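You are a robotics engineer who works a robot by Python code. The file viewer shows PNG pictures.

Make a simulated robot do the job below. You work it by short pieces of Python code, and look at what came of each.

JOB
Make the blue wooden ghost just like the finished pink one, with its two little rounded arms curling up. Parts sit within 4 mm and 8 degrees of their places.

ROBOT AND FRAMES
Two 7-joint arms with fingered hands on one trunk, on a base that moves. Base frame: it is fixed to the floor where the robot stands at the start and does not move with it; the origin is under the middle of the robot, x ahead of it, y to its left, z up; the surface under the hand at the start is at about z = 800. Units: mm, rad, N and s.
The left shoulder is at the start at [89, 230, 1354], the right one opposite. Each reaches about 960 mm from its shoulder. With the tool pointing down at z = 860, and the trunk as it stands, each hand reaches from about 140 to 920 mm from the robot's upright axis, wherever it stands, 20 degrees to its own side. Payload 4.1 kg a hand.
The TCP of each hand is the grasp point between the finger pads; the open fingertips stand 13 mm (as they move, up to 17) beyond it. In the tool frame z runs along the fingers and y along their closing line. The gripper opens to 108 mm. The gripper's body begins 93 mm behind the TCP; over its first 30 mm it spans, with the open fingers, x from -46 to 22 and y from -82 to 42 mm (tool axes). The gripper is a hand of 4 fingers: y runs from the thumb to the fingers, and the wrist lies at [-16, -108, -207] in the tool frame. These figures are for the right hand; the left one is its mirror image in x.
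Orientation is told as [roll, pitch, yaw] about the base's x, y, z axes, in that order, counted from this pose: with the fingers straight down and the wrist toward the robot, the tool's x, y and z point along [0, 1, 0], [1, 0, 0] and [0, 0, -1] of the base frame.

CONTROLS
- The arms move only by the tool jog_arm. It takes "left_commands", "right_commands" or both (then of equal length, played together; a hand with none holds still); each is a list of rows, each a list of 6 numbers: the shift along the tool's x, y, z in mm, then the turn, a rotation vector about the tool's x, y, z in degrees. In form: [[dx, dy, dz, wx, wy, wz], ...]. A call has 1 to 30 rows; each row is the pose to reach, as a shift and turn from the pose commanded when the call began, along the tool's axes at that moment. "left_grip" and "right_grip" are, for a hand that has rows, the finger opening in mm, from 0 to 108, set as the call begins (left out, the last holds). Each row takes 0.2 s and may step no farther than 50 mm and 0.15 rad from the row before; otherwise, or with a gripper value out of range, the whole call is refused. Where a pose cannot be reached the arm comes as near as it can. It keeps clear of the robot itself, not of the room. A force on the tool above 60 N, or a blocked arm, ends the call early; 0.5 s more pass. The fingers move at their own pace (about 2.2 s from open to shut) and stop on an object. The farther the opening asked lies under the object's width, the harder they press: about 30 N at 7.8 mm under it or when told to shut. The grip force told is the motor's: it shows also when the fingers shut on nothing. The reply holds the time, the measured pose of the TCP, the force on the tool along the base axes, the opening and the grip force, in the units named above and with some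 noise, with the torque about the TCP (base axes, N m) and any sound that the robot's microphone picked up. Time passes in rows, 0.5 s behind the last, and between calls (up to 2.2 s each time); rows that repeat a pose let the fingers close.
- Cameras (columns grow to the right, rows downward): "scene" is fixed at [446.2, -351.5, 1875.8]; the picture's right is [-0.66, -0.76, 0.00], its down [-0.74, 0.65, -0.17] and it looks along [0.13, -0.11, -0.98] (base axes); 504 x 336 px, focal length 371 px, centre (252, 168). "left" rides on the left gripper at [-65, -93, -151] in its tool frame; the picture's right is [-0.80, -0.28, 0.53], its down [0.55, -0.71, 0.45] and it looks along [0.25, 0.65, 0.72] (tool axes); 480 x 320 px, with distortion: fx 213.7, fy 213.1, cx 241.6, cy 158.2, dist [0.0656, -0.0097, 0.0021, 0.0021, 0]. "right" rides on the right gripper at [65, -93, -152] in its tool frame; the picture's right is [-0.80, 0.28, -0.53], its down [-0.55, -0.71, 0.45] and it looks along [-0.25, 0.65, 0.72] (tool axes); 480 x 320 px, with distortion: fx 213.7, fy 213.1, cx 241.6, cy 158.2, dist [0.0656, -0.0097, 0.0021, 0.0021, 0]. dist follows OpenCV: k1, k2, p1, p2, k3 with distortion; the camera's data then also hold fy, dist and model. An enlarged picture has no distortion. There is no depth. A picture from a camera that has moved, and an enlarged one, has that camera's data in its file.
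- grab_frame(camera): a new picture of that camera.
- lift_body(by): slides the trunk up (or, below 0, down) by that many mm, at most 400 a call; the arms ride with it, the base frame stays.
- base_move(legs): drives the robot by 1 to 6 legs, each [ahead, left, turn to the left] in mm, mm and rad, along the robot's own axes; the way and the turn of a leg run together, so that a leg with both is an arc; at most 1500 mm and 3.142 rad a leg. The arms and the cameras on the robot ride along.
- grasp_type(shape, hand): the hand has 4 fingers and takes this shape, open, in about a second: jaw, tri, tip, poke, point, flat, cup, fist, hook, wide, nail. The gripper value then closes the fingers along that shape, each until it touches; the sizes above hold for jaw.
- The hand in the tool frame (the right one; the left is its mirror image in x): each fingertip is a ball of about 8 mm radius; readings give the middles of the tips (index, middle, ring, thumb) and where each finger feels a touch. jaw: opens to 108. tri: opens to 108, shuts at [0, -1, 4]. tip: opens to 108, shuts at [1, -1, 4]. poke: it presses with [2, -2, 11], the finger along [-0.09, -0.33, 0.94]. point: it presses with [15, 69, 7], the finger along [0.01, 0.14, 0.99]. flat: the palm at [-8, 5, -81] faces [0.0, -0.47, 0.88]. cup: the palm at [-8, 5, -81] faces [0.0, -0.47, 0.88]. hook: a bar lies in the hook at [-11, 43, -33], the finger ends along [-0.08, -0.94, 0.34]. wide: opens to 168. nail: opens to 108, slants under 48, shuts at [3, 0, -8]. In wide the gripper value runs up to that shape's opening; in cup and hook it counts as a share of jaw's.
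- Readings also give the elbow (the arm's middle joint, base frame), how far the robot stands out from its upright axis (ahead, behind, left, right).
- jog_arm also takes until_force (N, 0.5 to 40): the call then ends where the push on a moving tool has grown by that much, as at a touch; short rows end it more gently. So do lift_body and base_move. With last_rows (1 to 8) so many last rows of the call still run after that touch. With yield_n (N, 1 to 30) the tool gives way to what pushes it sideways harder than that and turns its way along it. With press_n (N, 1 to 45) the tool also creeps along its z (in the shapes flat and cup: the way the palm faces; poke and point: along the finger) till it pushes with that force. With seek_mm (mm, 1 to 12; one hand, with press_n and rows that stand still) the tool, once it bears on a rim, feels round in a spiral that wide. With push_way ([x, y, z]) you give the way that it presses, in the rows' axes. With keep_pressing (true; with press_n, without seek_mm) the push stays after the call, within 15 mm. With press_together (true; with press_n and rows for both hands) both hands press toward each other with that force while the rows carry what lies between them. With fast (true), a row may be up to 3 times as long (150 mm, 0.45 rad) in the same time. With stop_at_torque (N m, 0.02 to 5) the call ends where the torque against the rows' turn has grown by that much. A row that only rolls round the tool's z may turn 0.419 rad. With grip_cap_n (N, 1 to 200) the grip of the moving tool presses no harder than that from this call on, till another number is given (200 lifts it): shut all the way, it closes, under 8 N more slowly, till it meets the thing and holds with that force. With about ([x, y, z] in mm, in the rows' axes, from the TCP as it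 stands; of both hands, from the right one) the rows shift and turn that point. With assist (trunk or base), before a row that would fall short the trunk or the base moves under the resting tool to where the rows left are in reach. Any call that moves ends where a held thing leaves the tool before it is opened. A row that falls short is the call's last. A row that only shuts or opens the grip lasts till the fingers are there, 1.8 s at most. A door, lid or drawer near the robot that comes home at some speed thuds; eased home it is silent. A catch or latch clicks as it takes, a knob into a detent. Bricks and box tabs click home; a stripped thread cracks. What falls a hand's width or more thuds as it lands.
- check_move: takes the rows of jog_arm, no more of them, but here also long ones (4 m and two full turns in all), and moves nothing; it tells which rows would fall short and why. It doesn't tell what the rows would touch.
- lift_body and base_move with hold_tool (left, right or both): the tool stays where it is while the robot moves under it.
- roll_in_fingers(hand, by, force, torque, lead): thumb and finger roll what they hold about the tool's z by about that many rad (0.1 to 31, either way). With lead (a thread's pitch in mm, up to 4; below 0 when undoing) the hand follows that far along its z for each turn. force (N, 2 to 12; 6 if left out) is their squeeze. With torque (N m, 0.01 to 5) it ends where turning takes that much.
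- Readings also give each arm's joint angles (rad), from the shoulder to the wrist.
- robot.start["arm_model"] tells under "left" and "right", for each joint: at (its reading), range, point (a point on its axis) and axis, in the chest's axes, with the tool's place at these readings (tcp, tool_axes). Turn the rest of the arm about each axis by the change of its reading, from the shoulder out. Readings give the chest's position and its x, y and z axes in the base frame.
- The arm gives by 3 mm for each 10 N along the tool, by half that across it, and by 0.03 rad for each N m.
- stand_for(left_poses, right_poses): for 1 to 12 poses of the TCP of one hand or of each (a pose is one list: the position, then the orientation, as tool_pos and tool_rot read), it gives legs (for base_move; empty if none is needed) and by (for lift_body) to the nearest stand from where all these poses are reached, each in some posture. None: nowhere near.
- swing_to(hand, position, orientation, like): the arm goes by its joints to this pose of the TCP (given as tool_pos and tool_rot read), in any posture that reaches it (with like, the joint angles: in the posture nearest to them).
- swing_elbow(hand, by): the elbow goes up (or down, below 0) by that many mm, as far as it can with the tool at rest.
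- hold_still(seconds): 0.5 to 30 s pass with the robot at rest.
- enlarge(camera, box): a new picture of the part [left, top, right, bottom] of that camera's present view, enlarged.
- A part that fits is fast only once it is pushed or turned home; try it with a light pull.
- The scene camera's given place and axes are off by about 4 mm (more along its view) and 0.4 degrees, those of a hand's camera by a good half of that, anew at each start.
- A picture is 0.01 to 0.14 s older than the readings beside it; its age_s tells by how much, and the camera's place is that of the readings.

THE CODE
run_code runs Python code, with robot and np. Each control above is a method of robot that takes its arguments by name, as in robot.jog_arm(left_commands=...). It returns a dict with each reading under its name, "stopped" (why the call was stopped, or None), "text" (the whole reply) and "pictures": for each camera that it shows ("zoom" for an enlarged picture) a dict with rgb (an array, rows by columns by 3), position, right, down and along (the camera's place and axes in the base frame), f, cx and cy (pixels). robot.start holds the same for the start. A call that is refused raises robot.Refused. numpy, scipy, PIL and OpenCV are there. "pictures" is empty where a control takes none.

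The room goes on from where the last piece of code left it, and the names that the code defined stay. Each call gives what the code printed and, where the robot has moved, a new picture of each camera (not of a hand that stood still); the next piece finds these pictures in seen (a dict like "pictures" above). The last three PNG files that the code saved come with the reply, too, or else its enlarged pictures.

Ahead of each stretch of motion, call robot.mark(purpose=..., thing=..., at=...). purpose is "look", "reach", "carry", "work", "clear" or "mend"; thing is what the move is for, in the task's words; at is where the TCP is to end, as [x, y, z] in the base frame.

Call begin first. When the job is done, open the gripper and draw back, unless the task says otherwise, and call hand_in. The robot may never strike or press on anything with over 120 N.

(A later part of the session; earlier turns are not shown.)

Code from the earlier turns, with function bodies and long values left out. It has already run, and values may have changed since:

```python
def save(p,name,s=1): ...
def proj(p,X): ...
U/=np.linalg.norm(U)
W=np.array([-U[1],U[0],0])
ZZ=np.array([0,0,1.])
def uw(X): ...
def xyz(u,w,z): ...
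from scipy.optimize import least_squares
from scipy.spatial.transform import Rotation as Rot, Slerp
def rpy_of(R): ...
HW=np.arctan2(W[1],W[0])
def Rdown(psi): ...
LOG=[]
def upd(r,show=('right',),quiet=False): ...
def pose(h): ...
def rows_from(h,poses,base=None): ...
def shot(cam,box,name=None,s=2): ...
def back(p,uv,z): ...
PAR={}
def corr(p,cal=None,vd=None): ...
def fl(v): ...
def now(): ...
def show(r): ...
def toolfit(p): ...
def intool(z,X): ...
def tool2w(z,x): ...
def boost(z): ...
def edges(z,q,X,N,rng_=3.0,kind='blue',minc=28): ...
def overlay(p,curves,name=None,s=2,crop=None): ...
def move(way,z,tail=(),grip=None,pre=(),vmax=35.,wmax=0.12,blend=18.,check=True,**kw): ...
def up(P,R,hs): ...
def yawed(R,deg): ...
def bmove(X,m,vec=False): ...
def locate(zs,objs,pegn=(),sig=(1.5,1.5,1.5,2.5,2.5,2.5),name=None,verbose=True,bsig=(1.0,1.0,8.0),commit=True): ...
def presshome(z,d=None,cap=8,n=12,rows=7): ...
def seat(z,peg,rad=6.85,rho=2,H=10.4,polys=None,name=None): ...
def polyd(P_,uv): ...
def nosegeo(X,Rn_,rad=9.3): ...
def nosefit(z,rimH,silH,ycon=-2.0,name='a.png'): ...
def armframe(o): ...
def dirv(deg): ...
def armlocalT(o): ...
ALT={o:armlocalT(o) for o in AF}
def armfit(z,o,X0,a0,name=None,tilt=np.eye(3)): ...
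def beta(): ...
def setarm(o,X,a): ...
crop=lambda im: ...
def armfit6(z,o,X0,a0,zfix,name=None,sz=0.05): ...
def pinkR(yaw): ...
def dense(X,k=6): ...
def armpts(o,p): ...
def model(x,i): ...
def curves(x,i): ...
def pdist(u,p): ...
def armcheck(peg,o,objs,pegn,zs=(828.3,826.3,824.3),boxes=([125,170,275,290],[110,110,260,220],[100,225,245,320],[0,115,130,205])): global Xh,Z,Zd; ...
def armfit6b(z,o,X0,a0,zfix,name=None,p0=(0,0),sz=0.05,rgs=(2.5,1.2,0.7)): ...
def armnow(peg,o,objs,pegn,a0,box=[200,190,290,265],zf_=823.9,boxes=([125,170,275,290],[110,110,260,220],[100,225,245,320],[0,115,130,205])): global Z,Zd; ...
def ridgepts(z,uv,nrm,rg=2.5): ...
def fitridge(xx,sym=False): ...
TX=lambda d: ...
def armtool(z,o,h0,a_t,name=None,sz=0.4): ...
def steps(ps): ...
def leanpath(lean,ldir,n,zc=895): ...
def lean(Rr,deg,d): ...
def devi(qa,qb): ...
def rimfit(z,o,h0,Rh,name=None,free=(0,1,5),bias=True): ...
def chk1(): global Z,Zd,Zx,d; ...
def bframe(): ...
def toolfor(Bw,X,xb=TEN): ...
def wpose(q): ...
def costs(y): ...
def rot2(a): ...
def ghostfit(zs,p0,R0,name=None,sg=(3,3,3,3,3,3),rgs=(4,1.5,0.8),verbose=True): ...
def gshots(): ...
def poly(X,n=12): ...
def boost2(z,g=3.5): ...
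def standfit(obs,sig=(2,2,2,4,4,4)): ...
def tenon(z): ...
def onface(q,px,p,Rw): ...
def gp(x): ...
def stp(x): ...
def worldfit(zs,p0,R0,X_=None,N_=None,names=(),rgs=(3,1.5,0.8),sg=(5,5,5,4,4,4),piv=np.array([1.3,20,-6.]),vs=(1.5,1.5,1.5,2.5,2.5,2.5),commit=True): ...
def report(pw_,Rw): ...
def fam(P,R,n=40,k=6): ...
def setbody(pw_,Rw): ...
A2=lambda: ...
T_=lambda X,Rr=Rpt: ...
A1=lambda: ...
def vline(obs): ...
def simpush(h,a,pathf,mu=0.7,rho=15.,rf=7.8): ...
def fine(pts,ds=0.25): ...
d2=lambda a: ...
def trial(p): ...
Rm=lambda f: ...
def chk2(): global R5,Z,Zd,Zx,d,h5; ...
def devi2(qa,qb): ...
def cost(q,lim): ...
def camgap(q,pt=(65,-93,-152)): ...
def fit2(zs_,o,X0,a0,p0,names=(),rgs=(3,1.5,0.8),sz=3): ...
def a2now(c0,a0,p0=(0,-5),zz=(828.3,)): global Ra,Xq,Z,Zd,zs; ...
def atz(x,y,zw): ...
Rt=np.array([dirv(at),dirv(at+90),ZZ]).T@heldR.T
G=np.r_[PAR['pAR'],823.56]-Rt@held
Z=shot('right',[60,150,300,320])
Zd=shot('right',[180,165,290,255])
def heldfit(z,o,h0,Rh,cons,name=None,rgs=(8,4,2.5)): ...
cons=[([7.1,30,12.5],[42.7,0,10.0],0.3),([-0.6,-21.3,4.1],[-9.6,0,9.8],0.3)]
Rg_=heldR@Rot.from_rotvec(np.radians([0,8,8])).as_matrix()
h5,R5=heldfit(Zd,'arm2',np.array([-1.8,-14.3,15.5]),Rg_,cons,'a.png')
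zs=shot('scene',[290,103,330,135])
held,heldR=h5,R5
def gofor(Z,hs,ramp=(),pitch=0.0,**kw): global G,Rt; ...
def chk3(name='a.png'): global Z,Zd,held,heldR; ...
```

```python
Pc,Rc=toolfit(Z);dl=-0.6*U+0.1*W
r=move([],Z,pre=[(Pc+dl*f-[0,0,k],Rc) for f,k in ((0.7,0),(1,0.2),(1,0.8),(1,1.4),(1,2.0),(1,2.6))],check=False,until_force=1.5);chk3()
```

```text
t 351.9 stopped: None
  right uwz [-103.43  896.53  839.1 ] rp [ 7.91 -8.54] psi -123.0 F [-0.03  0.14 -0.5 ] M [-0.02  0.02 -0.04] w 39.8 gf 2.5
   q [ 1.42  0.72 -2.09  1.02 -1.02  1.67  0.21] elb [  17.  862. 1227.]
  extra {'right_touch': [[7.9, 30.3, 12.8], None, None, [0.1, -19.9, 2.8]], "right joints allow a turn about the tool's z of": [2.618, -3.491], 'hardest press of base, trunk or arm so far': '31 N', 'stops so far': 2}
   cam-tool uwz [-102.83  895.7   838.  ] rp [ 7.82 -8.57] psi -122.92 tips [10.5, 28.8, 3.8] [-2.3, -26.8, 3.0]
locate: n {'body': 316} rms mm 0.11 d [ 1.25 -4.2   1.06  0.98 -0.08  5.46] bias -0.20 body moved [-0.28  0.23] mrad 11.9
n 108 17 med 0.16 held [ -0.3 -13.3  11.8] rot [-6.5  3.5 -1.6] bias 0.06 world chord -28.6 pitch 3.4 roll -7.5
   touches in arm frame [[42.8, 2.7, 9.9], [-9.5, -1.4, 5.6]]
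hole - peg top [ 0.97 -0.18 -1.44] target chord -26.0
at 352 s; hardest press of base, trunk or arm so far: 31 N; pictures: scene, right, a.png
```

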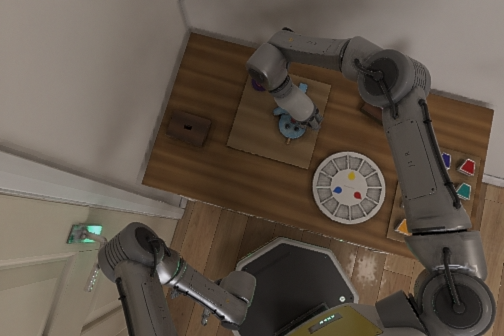

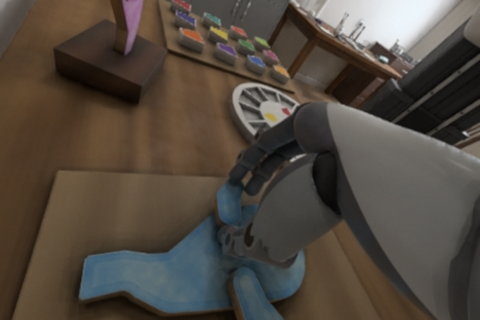

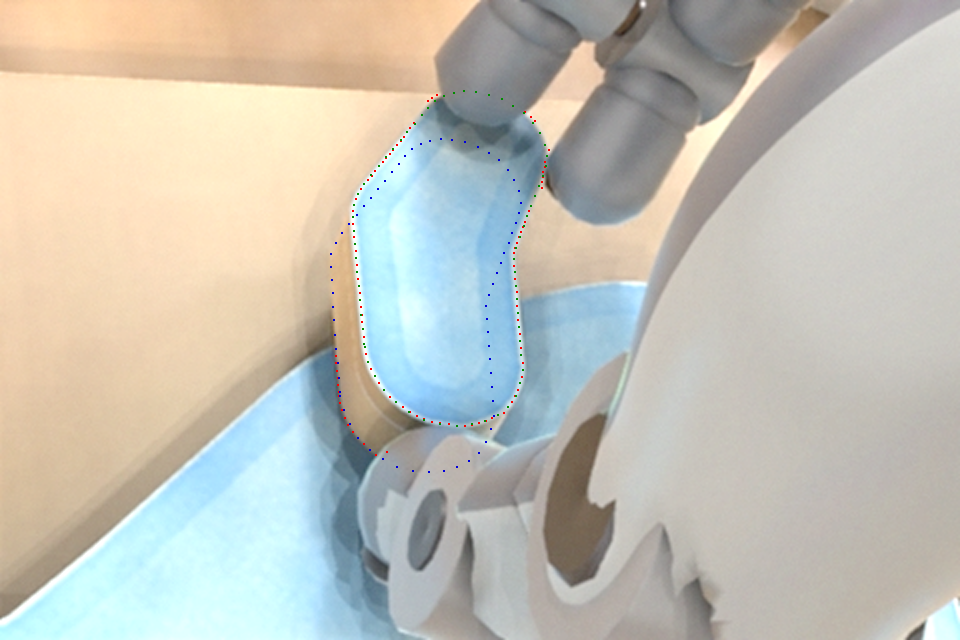

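```python
zs=shot('scene',[300,70,420,190]);q=corr(zs)
cand_=[xyz(-18,925,800),xyz(12,910,800),xyz(40,896,800),xyz(-40,936,800)]
grid=np.array([xyz(u_,w_,800) for u_ in range(-50,101,25) for w_ in range(850,1001,25)])
overlay(boost2(zs,1.5),[(proj(q,grid),(0,0,255)),(proj(q,np.array(cand_)),(255,0,0))],'a.png',2)
q0=corr(shot('scene',[0,0,504,336]));print(uw(back(q0,np.array([(349,187),(349,151),(372,158),(326,158),(362,109),(378,88),(392,128)],float),805)).round().tolist())
```

```text
[[70.0, 733.0, 805.0], [47.0, 838.0, 805.0], [117.0, 834.0, 805.0], [-14.0, 800.0, 805.0], [58.0, 974.0, 805.0], [91.0, 1051.0, 805.0], [156.0, 939.0, 805.0]]
at 352 s; hardest press of base, trunk or arm so far: 31 N; pictures: a.png
```

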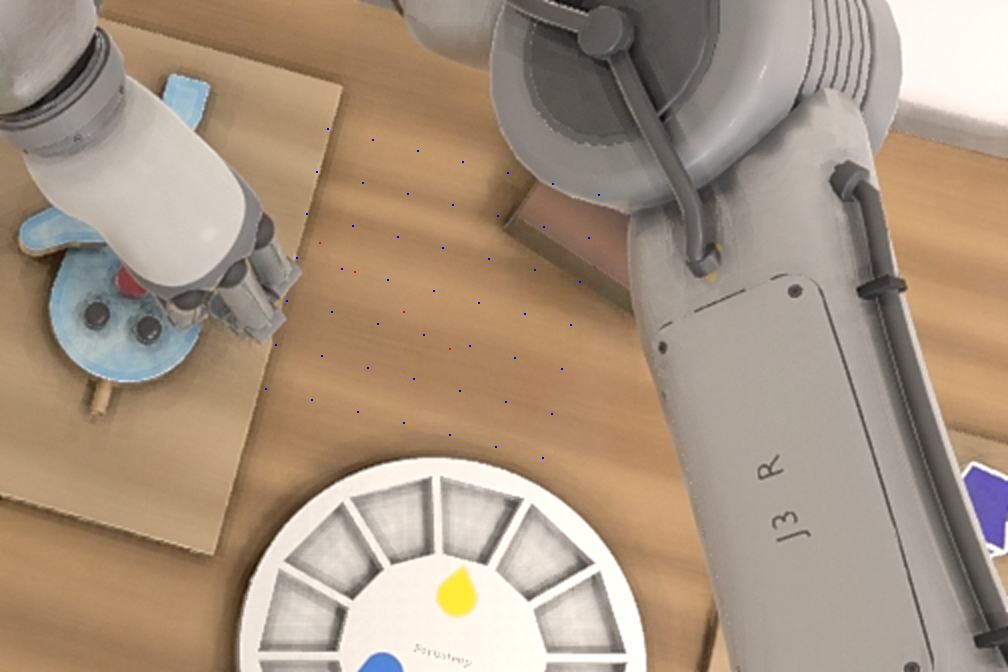

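```python
Pc,Rc=toolfit(Z);Rs_=Rot.from_rotvec(np.radians(-3)*dirv(-28)).as_matrix()@Rc
Ra=Rs_@heldR;Bb=(ALT['arm2'][0]*[1,1,0])@Ra.T+Rs_@held;nl=Rs_@np.array([1.5,-31,13]);print('lowest: arm',Bb[:,2].min(),'nail',nl[2],np.degrees(rpy_of(Rs_)-[0,0,HW]))
Xs=xyz(-12,908,0);Gs=Xs-Rs_@held;Gs[2]=800-min(Bb[:,2].min(),nl[2]);print(uw(Gs))
robot.mark(purpose='mend',thing='right arm of the ghost: lay it flat to grip it anew',at=fl(Gs))
pre=up(Pc,Rc,[2,6])
r=move([(Pc+[0,0,12]+8*U,Rc),(Gs+[0,0,34]-12*U,Rs_),(Gs+[0,0,7],Rs_)],Z,pre=pre,vmax=17,blend=10)
r=upd(robot.jog_arm(right_commands=rows_from('right',up(*pose('right'),[-2.5,-4.5,-5.5,-6.3,-7,-7.7,-8.4,-9.1,-9.8])),until_force=1.5));show(r)
Z=shot('right',[130,110,320,290]);Zd=shot('right',[180,165,290,255],'a.png')
```

```text
lowest: arm -17.484691672560594 nail -17.469050602599737 [   5.05   -8.92 -122.67]
[ -2.85 901.25 817.48]
t 355.3 stopped: None
  right uwz [ -5.56 902.33 821.5 ] rp [ 4.7  -9.17] psi -122.4 F [-0.51 -0.38 -0.8 ] M [-0.02 -0.01  0.02] w 39.5 gf 2.1
   q [ 1.41  0.93 -2.15  1.25 -1.07  1.55  0.17] elb [  92.  888. 1243.]
  extra {'right_touch': [[7.9, 30.5, 13.5], None, None, [-0.4, -20.3, 4.3]], "right joints allow a turn about the tool's z of": [2.793, -3.491], 'hardest press of base, trunk or arm so far': '31 N', 'stops so far': 2}
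   cam-tool uwz [ -5.84 900.78 821.45] rp [ 4.56 -9.23] psi -122.18 tips [10.5, 28.8, 3.8] [-2.3, -26.8, 3.0]
t 356.6 stopped: stopped in row 4 (right hand): the force on the tool changed by as much as was asked; the commanded pose now lies on the row's line, as far along as the tool got
  right uwz [ -5.56 902.33 816.5 ] rp [ 4.7  -9.17] psi -122.4 F [ 0.27 -0.67  1.1 ] M [ 0.03  0.04 -0.04] w 39.5 gf 2.3
   q [ 1.4   0.93 -2.15  1.25 -1.07  1.54  0.16] elb [  94.  887. 1239.]
  extra {'right_touch': [[8.0, 29.5, 13.2], None, None, [0.2, -22.4, 5.1]], "right joints allow a turn about the tool's z of": [2.793, -3.316], 'hardest press of base, trunk or arm so far': '31 N', 'stops so far': 2, 'stopped in row 4 (right hand)': "the force on the tool changed by as much as was asked; the commanded pose now lies on the row's line, as far along as the tool got"}
   cam-tool uwz [ -5.01 902.03 817.46] rp [ 4.54 -9.08] psi -122.24 tips [10.5, 28.8, 3.8] [-2.3, -26.8, 3.0]
at 357 s; hardest press of base, trunk or arm so far: 31 N; pictures: scene, right, a.png
```

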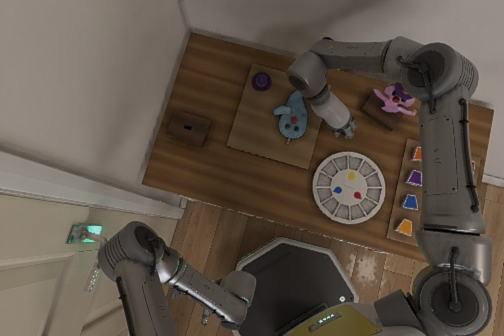

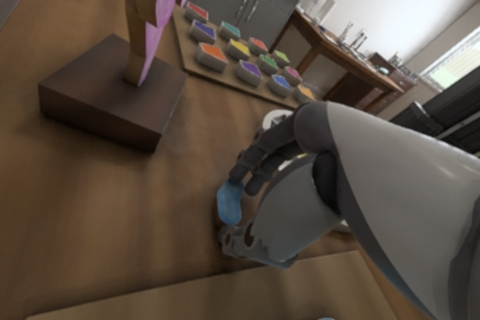

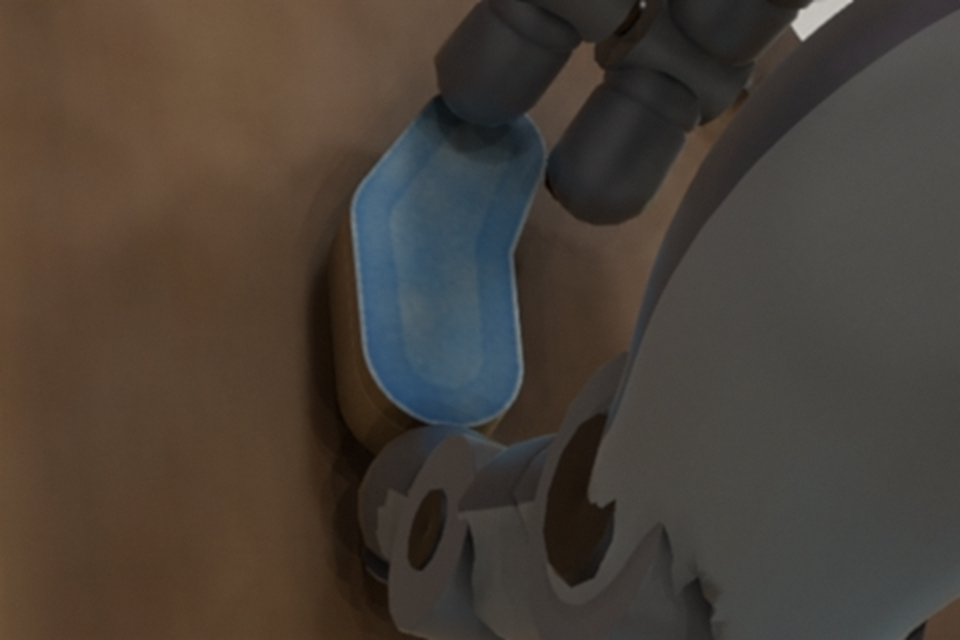

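```python
Pc,Rc=toolfit(Z);Xh=Pc+Rc@held;Xh[2]=800;Rw=Rc@heldR;a_=np.degrees(np.arctan2(Rw[:,0]@W,Rw[:,0]@U));print(uw(Xh),a_)
hl2=np.array([-2.6,-16.4,12.8]);Rp=Rdown(a_-94.5)@TX(1.0);Gp=Xh-Rp@hl2
sl=Slerp([0,1],Rot.from_matrix([Rc,Rp]))
pre=[(Pc+[0,0,0.3],Rc),(Pc+[0,0,0.8],Rc)]+[(Pc+[0,0,1]+(Gp+[0,0,3]-Pc-[0,0,1])*f,sl(f).as_matrix()) for f in (0.15,0.45,0.8,1)]
robot.mark(purpose='mend',thing='right arm of the ghost: grip it anew',at=fl(Gp))
r=move([],Z,pre=pre,grip=60,check=False)
Z=shot('right',[160,140,300,270]);X2,a2=armfit(Z,'arm2',Xh,a_,'a.png');print(intool(Z,X2),a2,'wanted',hl2)
```

```text
[-14.23 908.6  800.  ] -28.42289316903361
t 359.2 stopped: None
  right uwz [  0.34 901.54 816.1 ] rp [0.17 0.92] psi -123.3 F [-0.22  0.39 -0.1 ] M [ 0.05 -0.01  0.02] w 60.4 gf 0.0
   q [ 1.4   1.07 -2.1   1.4  -1.11  1.36  0.17] elb [ 141.  894. 1256.]
  extra {"right joints allow a turn about the tool's z of": [5.236, -4.189], 'hardest press of base, trunk or arm so far': '31 N', 'stops so far': 2}
   cam-tool uwz [ -0.16 901.98 816.04] rp [0.22 0.88] psi -123.12 tips [9.4, 38.3, 4.3] [-4.7, -38.3, 3.4]
armfit n 130 median mm 0.08 shift [0.06 1.39] turn 0.4
[ -1.01 -15.86  16.28] -28.02222985380037 wanted [ -2.6 -16.4  12.8]
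at 359 s; hardest press of base, trunk or arm so far: 31 N; pictures: scene, right, a.png
```

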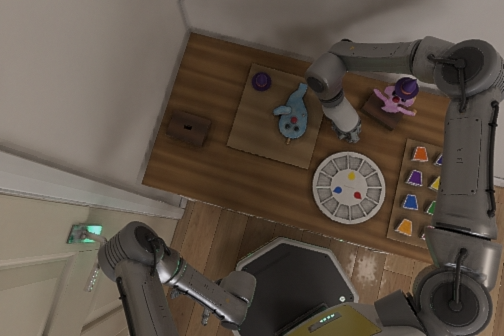

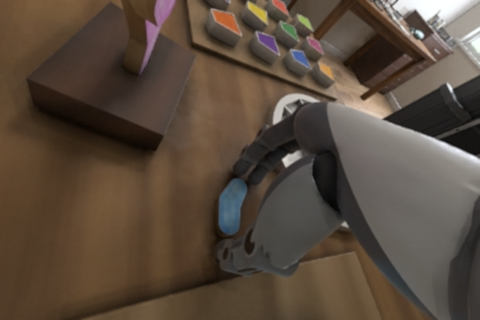

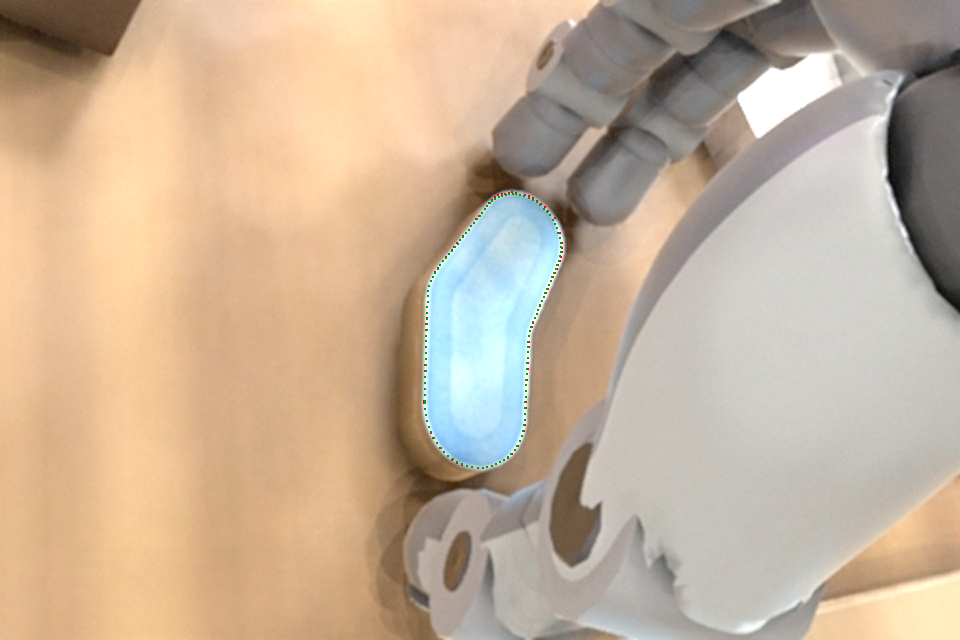

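```python
Pc,Rc=toolfit(Z);Gp=X2-Rc@np.array([-3.0,-16.4,12.8])
r=move([],Z,pre=up(Gp,Rc,[2.8,1.8,1.1,0.4,-0.3,-1,-1.7,-2.4]),check=False,until_force=2)
Z=shot('right',[160,140,300,270]);X3,a3=armfit(Z,'arm2',X2,a2);h_=intool(Z,X3);print(h_)
dx=float(np.clip((h_[0]+(12.8-h_[2])*-0.4)+3.0,-1.5,1.5))
r=upd(robot.jog_arm(right_commands=[[dx,0,0,0,0,0]]+[[dx,0,0.3,0,0,0]]*5,right_grip=0,grip_cap_n=2.5));show(r)
Z=shot('right',[130,110,320,290]);Zd=shot('right',[180,165,290,255])
Pc,Rc=toolfit(Z);heldR=Rc.T@np.array([dirv(a3),dirv(a3+90),ZZ]).T
held,heldR=rimfit(Zd,'arm2',np.array([-3,-17.5,12.7]),heldR,'b.png')
```

```text
t 360.7 stopped: stopped in row 5 (right hand): the force on the tool changed by as much as was asked; the commanded pose now lies on the row's line, as far along as the tool got
  right uwz [  1.   903.03 814.4 ] rp [0.17 0.8 ] psi -123.3 F [ 0.3  -0.09  1.2 ] M [-0.04  0.    0.  ] w 60.1 gf 0.2
   q [ 1.39  1.06 -2.1   1.39 -1.11  1.36  0.16] elb [ 142.  892. 1256.]
  extra {'right_touch': [None, [-14.9, 37.4, 13.2], None, None], "right joints allow a turn about the tool's z of": [5.236, -4.189], 'hardest press of base, trunk or arm so far': '31 N', 'stops so far': 2, 'stopped in row 5 (right hand)': "the force on the tool changed by as much as was asked; the commanded pose now lies on the row's line, as far along as the tool got"}
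   cam-tool uwz [  2.1  903.75 813.68] rp [0.25 0.77] psi -123.15 tips [9.4, 37.7, 4.5] [-4.7, -38.3, 3.4]
armfit n 124 median mm 0.07 shift [ 1.25 -0.41] turn 0.1
[ -3.39 -15.57  13.88]
t 362.5 stopped: None
  right uwz [  1.08 902.97 814.6 ] rp [0.17 0.8 ] psi -123.3 F [-0.33 -0.13  1.3 ] M [-0.02 -0.02 -0.03] w 45.0 gf 2.8
   q [ 1.39  1.06 -2.1   1.39 -1.11  1.36  0.16] elb [ 140.  894. 1256.]
  extra {'left_mean force': [0.15, -0.25, -0.04], 'right_mean force': [-0.09, 0.2, 1.4], 'right_touch': [[10.0, 29.1, 8.1], [-5.8, 24.2, 4.7], None, [-1.7, -24.8, 4.2]], "right joints allow a turn about the tool's z of": [5.236, -4.189], 'hardest press of base, trunk or arm so far': '31 N', 'stops so far': 2}
   cam-tool uwz [  2.16 903.64 813.85] rp [0.23 0.8 ] psi -123.16 tips [9.9, 31.2, 5.3] [-2.6, -31.8, 4.0]
rim n 107 med px 0.10 held [ -2.7  -16.55  12.7 ] rot [-0.   -0.    0.52] bias -0.05
at 363 s; hardest press of base, trunk or arm so far: 31 N; pictures: scene, right, b.png
```

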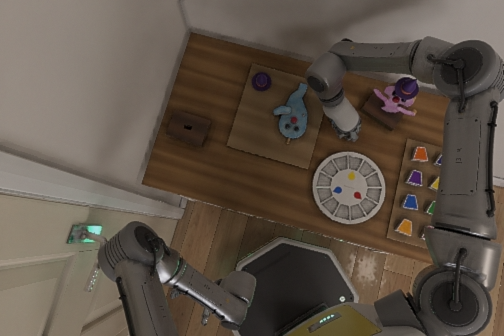

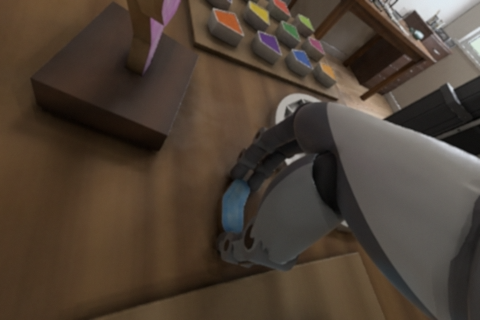

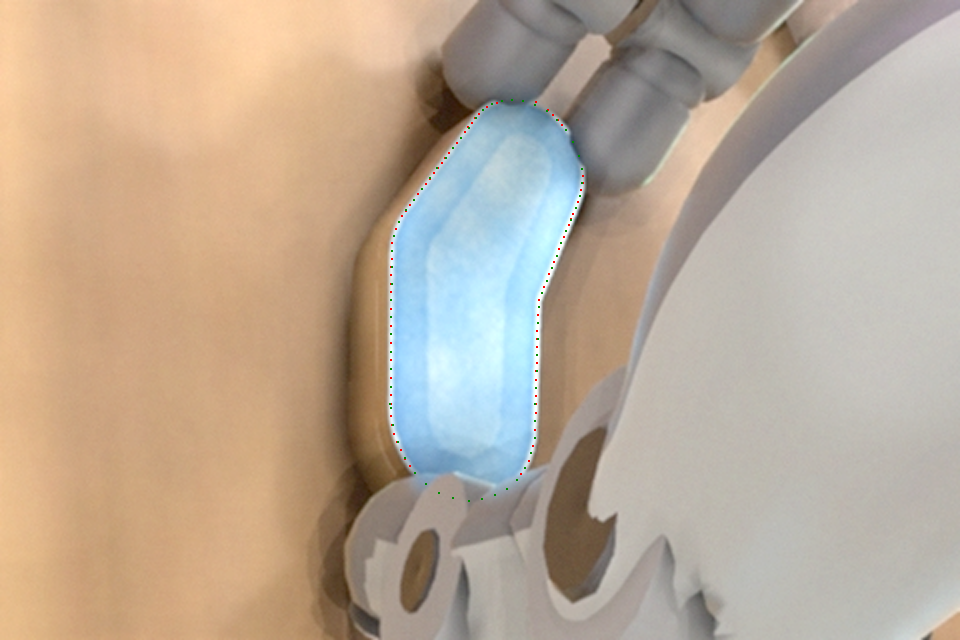

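```python
held,heldR=rimfit(Zd,'arm2',np.array([-3,-16.5,13.6]),heldR)
Pc,Rc=toolfit(Z);at=beta()-24.4;Rt=np.array([dirv(at),dirv(at+90),ZZ]).T@heldR.T;G=np.r_[PAR['pAR'],823.56]-Rt@held
robot.mark(purpose='mend',thing='right arm of the ghost onto its peg',at=fl(G))
pre=up(Pc,Rc,[2,7,14])
r=move([(Pc+[0,0,40]-10*U,Rc),(G+[0,0,19]+12*U,Rt),(G+[0,0,10],Rt)],Z,pre=pre,vmax=17,blend=10)
def chk4(name='a.png'):
    global Z,Zd,h5,R5,est
    Z=shot('right',[60,150,300,320]);Z2=shot('right',[70,225,200,320]);Z3=shot('right',[190,215,320,320]);locate([Z,Z2,Z3],['body'],sig=(2.5,2.5,2.5,5,5,5))
    Zd=shot('right',[180,165,290,255]);h5,R5=rimfit(Zd,'arm2',held,heldR,name)
    est=tool2w(Z,h5)-np.r_[PAR['pAR'],828.3];Rw=toolfit(Z)[1]@R5;v=tool2w(Z,h5)-corr(Z)['position']
    print('hole - peg top',uw(est),'ray',uw(v/-v[2]),'chord %.1f target %.1f'%(np.degrees(np.arctan2(Rw[:,0]@W,Rw[:,0]@U)),beta()-24.4))
chk4()
```

```text
rim n 107 med px 0.11 held [ -3.07 -16.04  13.6 ] rot [-0.   -0.    0.04] bias 0.02
t 365.4 stopped: None
  right uwz [-95.41 896.35 847.  ] rp [0.23 1.09] psi -121.7 F [ 0.3  -0.45 -0.2 ] M [ 0.01 -0.01  0.01] w 45.0 gf 2.8
   q [ 1.45  0.9  -2.04  1.24 -1.04  1.49  0.18] elb [  70.  884. 1254.]
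  extra {'right_touch': [[5.5, 25.3, 5.3], [-4.8, 23.4, 4.6], None, [-2.9, -25.3, 4.4]], "right joints allow a turn about the tool's z of": [4.887, -4.363], 'hardest press of base, trunk or arm so far': '31 N', 'stops so far': 2}
   cam-tool uwz [-96.93 896.09 846.18] rp [0.18 1.  ] psi -121.55 tips [9.9, 31.2, 5.3] [-2.6, -31.8, 4.0]
locate: n {'body': 631} rms mm 0.10 d [ 1.31 -2.72 -0.06  2.7  -1.16  3.71] bias -0.26 body moved [-0.23  0.13] mrad 2.8
rim n 105 med px 0.11 held [ -2.87 -16.54  13.6 ] rot [ 0.   -0.   -0.15] bias 0.07
hole - peg top [-0.75 -0.31  6.41] ray [ 0.16 -0.57 -1.  ] chord -26.0 target -25.8
at 365 s; hardest press of base, trunk or arm so far: 31 N; pictures: scene, right, a.png
```

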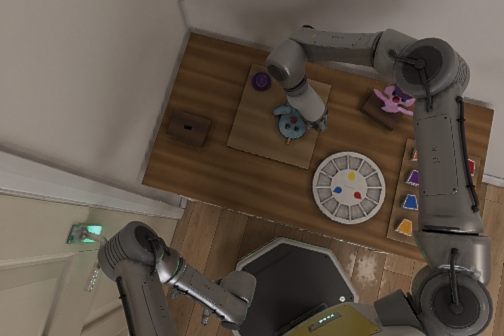

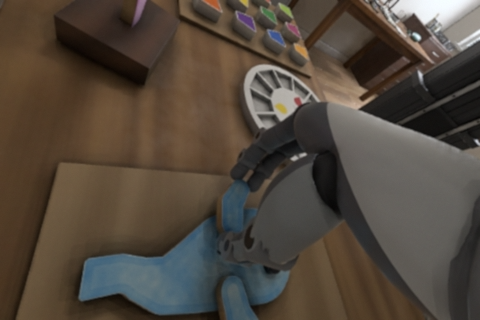

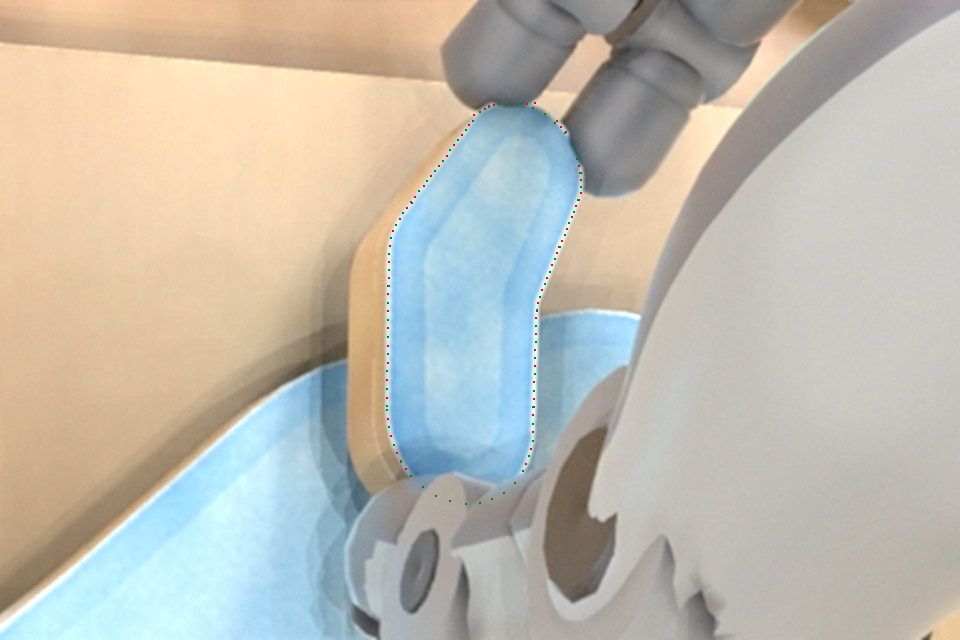

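```python
held,heldR=h5,R5
Pc,Rc=toolfit(Z);dl=0.13*U-0.45*W-est*[1,1,0]
r=move([],Z,pre=[(Pc+dl*f-[0,0,k],Rc) for f,k in ((0.5,1.5),(1,3.3),(1,4.6),(1,5.4))],check=False);chk4()
```

```text
t 366.5 stopped: None
  right uwz [-94.53 897.8  840.6 ] rp [0.23 1.09] psi -121.7 F [-0.33  0.23  0.  ] M [ 0.   -0.01 -0.01] w 45.0 gf 2.8
   q [ 1.44  0.9  -2.04  1.24 -1.04  1.48  0.18] elb [  73.  882. 1249.]
  extra {'right_touch': [[6.5, 25.4, 5.2], [-5.7, 24.2, 4.2], None, [-3.1, -24.8, 5.4]], "right joints allow a turn about the tool's z of": [4.887, -4.363], 'hardest press of base, trunk or arm so far': '31 N', 'stops so far': 2}
   cam-tool uwz [-93.9  896.37 842.41] rp [0.07 1.01] psi -121.52 tips [9.9, 31.2, 5.3] [-2.6, -31.8, 4.0]
locate: n {'body': 518} rms mm 0.10 d [ 1.21 -1.23  0.96  2.61 -4.16  5.03] bias -0.27 body moved [-0.2   0.21] mrad 1.2
rim n 106 med px 0.10 held [ -2.86 -16.54  13.6 ] rot [-0. -0. -0.] bias 0.07
hole - peg top [ 1.7  -0.35  0.89] ray [ 0.16 -0.57 -1.  ] chord -25.9 target -25.7
at 367 s; hardest press of base, trunk or arm so far: 31 N; pictures: scene, right, a.png
```

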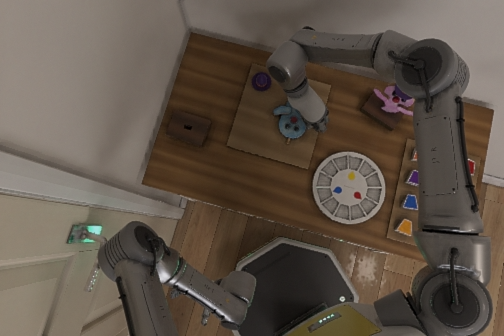

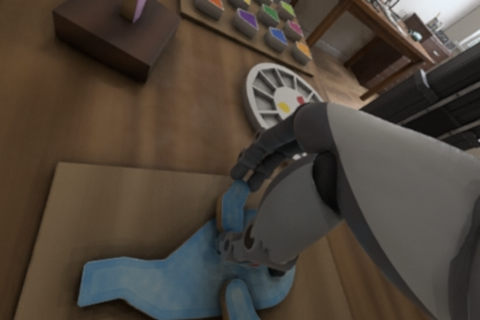

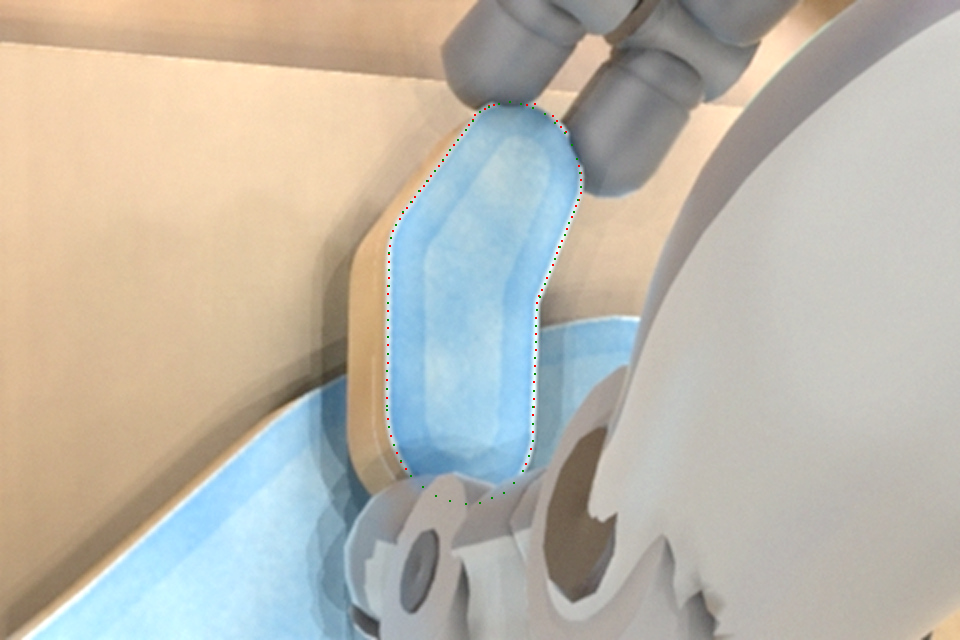

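```python
Pc,Rc=toolfit(Z);dl=0.13*U-0.45*W-est*[1,1,0]
r=move([],Z,pre=[(Pc+dl*f*0.85-[0,0,k],Rc) for f,k in ((0.6,0.2),(1,0.6))],check=False);chk4()
```

```text
t 367.1 stopped: None
  right uwz [-93.91 896.77 841.  ] rp [0.23 1.09] psi -121.7 F [-0.16  0.47 -0.8 ] M [ 0.01 -0.02 -0.01] w 45.0 gf 2.5
   q [ 1.44  0.9  -2.04  1.24 -1.04  1.48  0.18] elb [  73.  882. 1249.]
  extra {'right_touch': [[6.1, 25.5, 5.5], [-5.3, 24.2, 3.7], None, [-2.6, -24.7, 5.0]], "right joints allow a turn about the tool's z of": [4.887, -4.363], 'hardest press of base, trunk or arm so far': '31 N', 'stops so far': 2}
   cam-tool uwz [-93.66 895.65 842.15] rp [0.18 1.02] psi -121.55 tips [9.9, 31.2, 5.3] [-2.6, -31.8, 4.0]
locate: n {'body': 511} rms mm 0.09 d [ 0.97 -1.08  0.7   3.   -3.48  3.71] bias -0.27 body moved [-0.17  0.17] mrad 0.1
rim n 104 med px 0.10 held [ -2.87 -16.56  13.6 ] rot [-0.   -0.    0.01] bias 0.07
hole - peg top [ 1.92 -1.06  0.73] ray [ 0.16 -0.57 -1.  ] chord -25.9 target -25.7
at 367 s; hardest press of base, trunk or arm so far: 31 N; pictures: scene, a.png
```

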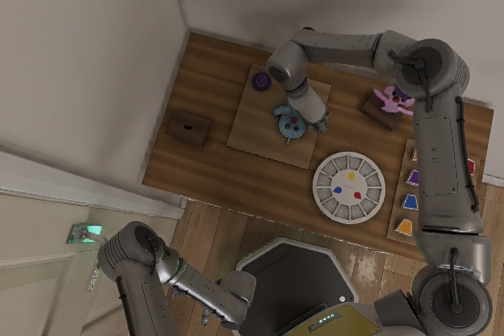

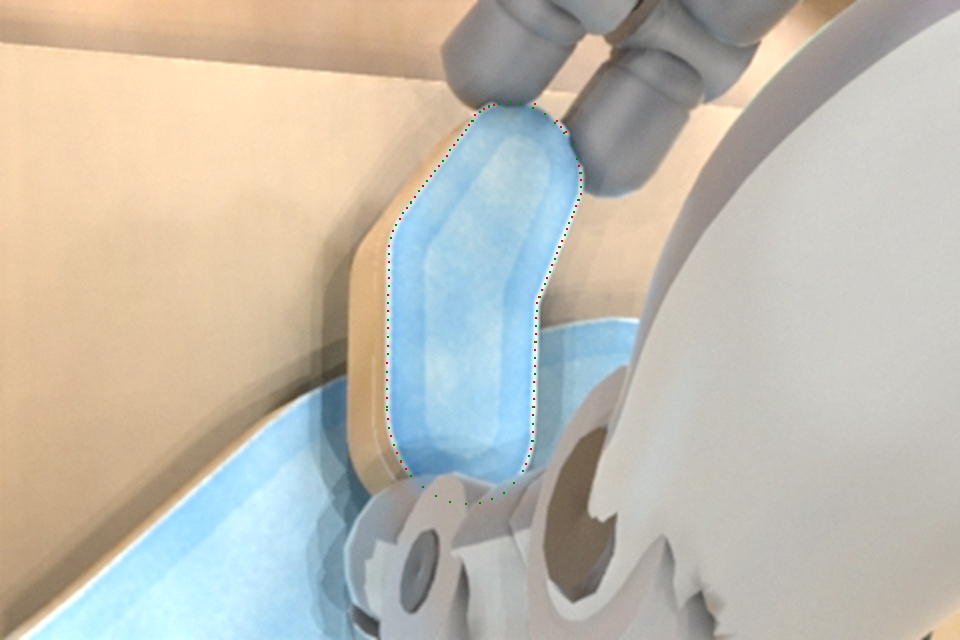

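```python
chk4();chk4(None);print(uw(now()[0]));print(robot.check_move(right_commands=[[0,0,0,0,0,0]])['text'])
for L in LOG[-12:]: print(L['t'],L['chest position'],L['robot x, y, heading'],uw(np.array(L['right_tool_pos'])))
```

```text
locate: n {'body': 511} rms mm 0.09 d [ 0.87 -0.99  0.6   2.73 -3.58  3.59] bias -0.27 body moved [-0.15  0.15] mrad 0.0
rim n 104 med px 0.10 held [ -2.87 -16.55  13.6 ] rot [-0.   -0.    0.01] bias 0.07
hole - peg top [ 1.93 -1.07  0.71] ray [ 0.16 -0.57 -1.  ] chord -25.9 target -25.7
locate: n {'body': 512} rms mm 0.09 d [ 0.77 -0.85  0.45  2.98 -3.39  3.76] bias -0.27 body moved [-0.13  0.13] mrad -0.1
rim n 106 med px 0.10 held [ -2.86 -16.53  13.6 ] rot [ 0.   -0.   -0.01] bias 0.07
hole - peg top [ 1.95 -1.07  0.72] ray [ 0.16 -0.57 -1.  ] chord -25.9 target -25.7
[-93.66 895.65 842.15]
every row is in reach
right fingertips at the last pose, as now bent (base frame): [[555.0, -696.0, 835.0], [556.0, -677.0, 836.0], [590.0, -657.0, 905.0], [618.0, -680.0, 838.0]]
347.3 [107.7, -271.3, 1238.8] [101.8, -265.8, -0.178] [-94.78 894.09 846.5 ]
348.7 [107.7, -271.7, 1238.8] [101.8, -265.8, -0.178] [-99.6 894.5 844.9]
350.2 [107.8, -271.5, 1238.8] [101.8, -265.8, -0.178] [-100.03  895.28  841.1 ]
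351.9 [107.8, -271.4, 1238.8] [101.8, -265.8, -0.178] [-103.43  896.53  839.1 ]
355.3 [107.7, -271.6, 1229.6] [101.8, -265.8, -0.178] [ -5.56 902.33 821.5 ]
356.6 [107.5, -271.5, 1229.6] [101.8, -265.8, -0.178] [ -5.56 902.33 816.5 ]
359.2 [107.2, -271.9, 1229.6] [101.8, -265.8, -0.178] [  0.34 901.54 816.1 ]
360.7 [107.3, -271.6, 1229.6] [101.8, -265.8, -0.178] [  1.   903.03 814.4 ]
362.5 [107.2, -271.6, 1229.7] [101.8, -265.8, -0.178] [  1.08 902.97 814.6 ]
365.4 [107.7, -271.6, 1229.7] [101.8, -265.8, -0.178] [-95.41 896.35 847.  ]
366.5 [107.8, -271.5, 1229.6] [101.8, -265.8, -0.178] [-94.53 897.8  840.6 ]
367.1 [107.8, -271.5, 1229.6] [101.8, -265.8, -0.178] [-93.91 896.77 841.  ]
at 367 s; hardest press of base, trunk or arm so far: 31 N; pictures: scene, a.png
```

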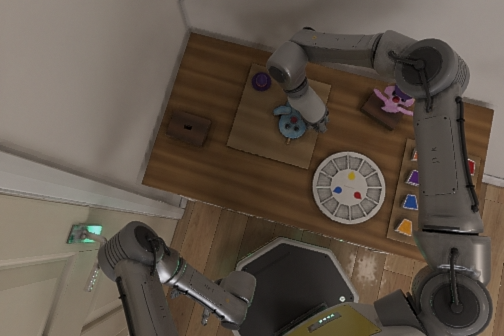

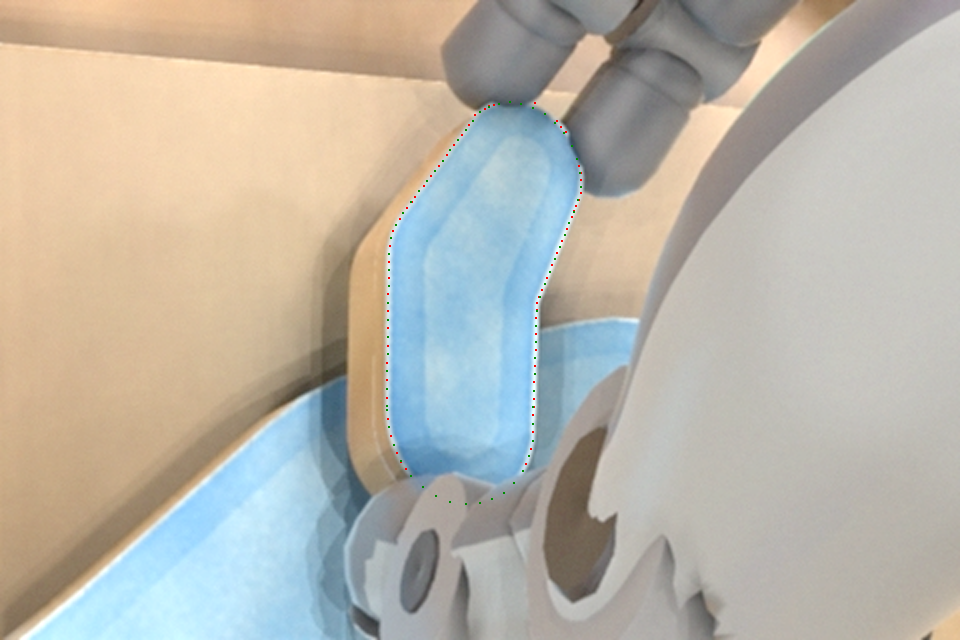

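```python
Pc,Rc=toolfit(Z);dl=0.13*U-0.45*W-est*[1,1,0]
r=move([],Z,pre=[(Pc+dl*f*0.8,Rc) for f in (0.5,0.9,1)],check=False);chk4()
```

```text
t 367.8 stopped: None
  right uwz [-96.04 896.66 842.8 ] rp [0.23 1.09] psi -121.7 F [-0.28  1.53  0.3 ] M [0.02 0.01 0.02] w 45.0 gf 2.3
   q [ 1.44  0.89 -2.04  1.23 -1.04  1.48  0.18] elb [  71.  884. 1252.]
  extra {'right_touch': [[5.9, 25.5, 5.5], [-5.9, 23.8, 3.7], None, [-2.7, -24.5, 5.1]], "right joints allow a turn about the tool's z of": [4.887, -4.538], 'hardest press of base, trunk or arm so far': '31 N', 'stops so far': 2}
   cam-tool uwz [-95.36 895.56 841.3 ] rp [0.3  1.04] psi -121.64 tips [9.9, 31.2, 5.3] [-2.6, -31.8, 4.0]
locate: n {'body': 549} rms mm 0.10 d [ 0.59 -1.52 -0.87  2.61 -1.43  1.54] bias -0.26 body moved [-0.12 -0.01] mrad -1.1
rim n 104 med px 0.10 held [ -2.86 -16.54  13.6 ] rot [-0. -0.  0.] bias 0.07
hole - peg top [ 0.26 -0.57  1.25] ray [ 0.16 -0.57 -1.  ] chord -26.0 target -25.8
at 368 s; hardest press of base, trunk or arm so far: 31 N; pictures: scene, a.png
```

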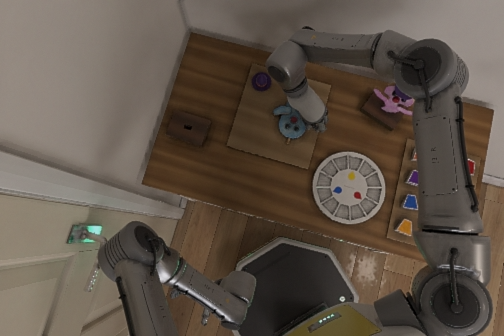

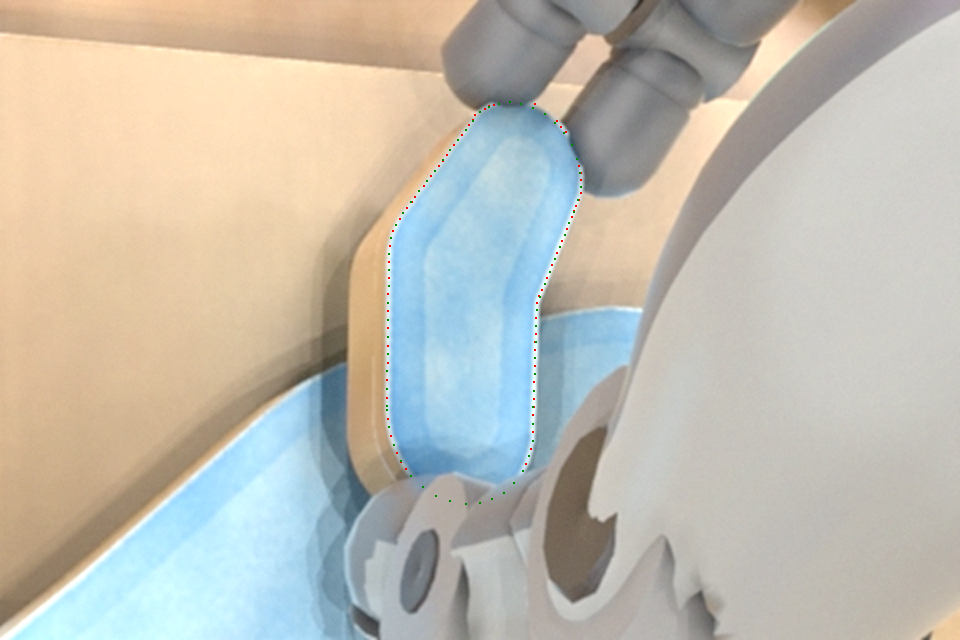

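```python
Pc,Rc=toolfit(Z)
r=move([],Z,pre=up(Pc,Rc,[-0.8,-1.6,-2.4,-3.1]),check=False,until_force=1.5);chk4()
```

```text
t 368.8 stopped: None
  right uwz [-94.93 897.23 838.1 ] rp [0.17 1.09] psi -121.7 F [-0.05  0.28  0.4 ] M [ 0.02 -0.    0.02] w 45.1 gf 2.7
   q [ 1.44  0.89 -2.04  1.23 -1.04  1.48  0.18] elb [  75.  882. 1247.]
  extra {'right_touch': [[6.4, 24.7, 4.9], [-5.4, 24.1, 4.7], None, [-2.2, -25.4, 4.7]], "right joints allow a turn about the tool's z of": [4.887, -4.538], 'hardest press of base, trunk or arm so far': '31 N', 'stops so far': 2}
   cam-tool uwz [-95.53 896.2  838.53] rp [0.16 0.99] psi -121.58 tips [9.9, 31.2, 5.3] [-2.6, -31.8, 4.0]
locate: n {'body': 530} rms mm 0.09 d [ 0.75 -1.75 -0.42  2.81 -2.94  3.51] bias -0.26 body moved [-0.16  0.04] mrad 0.4
rim n 106 med px 0.15 held [ -2.92 -16.56  13.6 ] rot [-0.   -0.    0.09] bias 0.10
hole - peg top [ 0.69 -0.09 -1.85] ray [ 0.16 -0.57 -1.  ] chord -25.9 target -25.8
at 369 s; hardest press of base, trunk or arm so far: 31 N; pictures: scene, right, a.png
```

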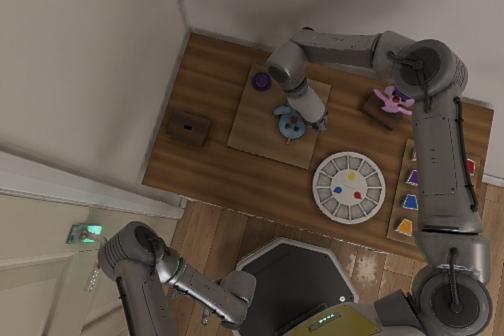

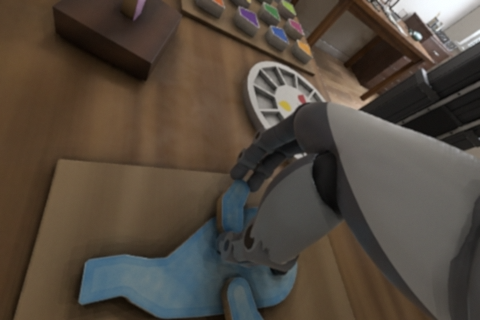

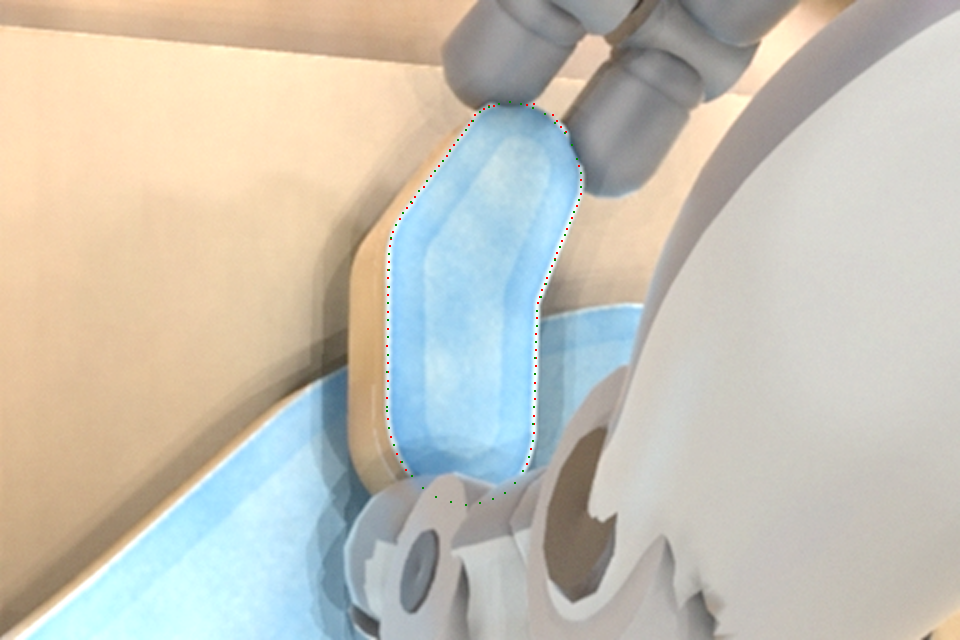

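```python
Pc,Rc=toolfit(Z);dl=-0.45*U-0.8*W
r=move([],Z,pre=[(Pc+dl*f-[0,0,k],Rc) for f,k in ((0.4,0.2),(0.8,0.4),(1.1,0.5),(1,0.7))],check=False,until_force=1.5);chk4()
```

```text
t 370.1 stopped: None
  right uwz [-95.72 896.07 836.7 ] rp [0.23 1.09] psi -121.7 F [ 0.25  0.19 -0.2 ] M [-0.01  0.06 -0.02] w 45.1 gf 2.8
   q [ 1.44  0.89 -2.04  1.23 -1.04  1.48  0.18] elb [  70.  883. 1248.]
  extra {'right_touch': [[5.5, 26.0, 4.5], [-4.8, 24.1, 3.2], None, [-3.0, -25.0, 4.5]], "right joints allow a turn about the tool's z of": [4.887, -4.538], 'hardest press of base, trunk or arm so far': '31 N', 'stops so far': 2}
   cam-tool uwz [-95.89 895.38 838.5 ] rp [0.15 0.95] psi -121.63 tips [9.9, 31.2, 5.3] [-2.6, -31.8, 4.0]
locate: n {'body': 549} rms mm 0.10 d [ 0.21 -0.91  0.05  3.71 -4.29  1.12] bias -0.26 body moved [-0.12  0.02] mrad -5.8
rim n 106 med px 0.12 held [ -2.8  -16.52  13.6 ] rot [ 0.   -0.   -0.09] bias 0.05
hole - peg top [ 0.11 -0.49 -2.91] ray [ 0.17 -0.57 -1.  ] chord -25.9 target -26.1
at 370 s; hardest press of base, trunk or arm so far: 31 N; pictures: scene, a.png
```

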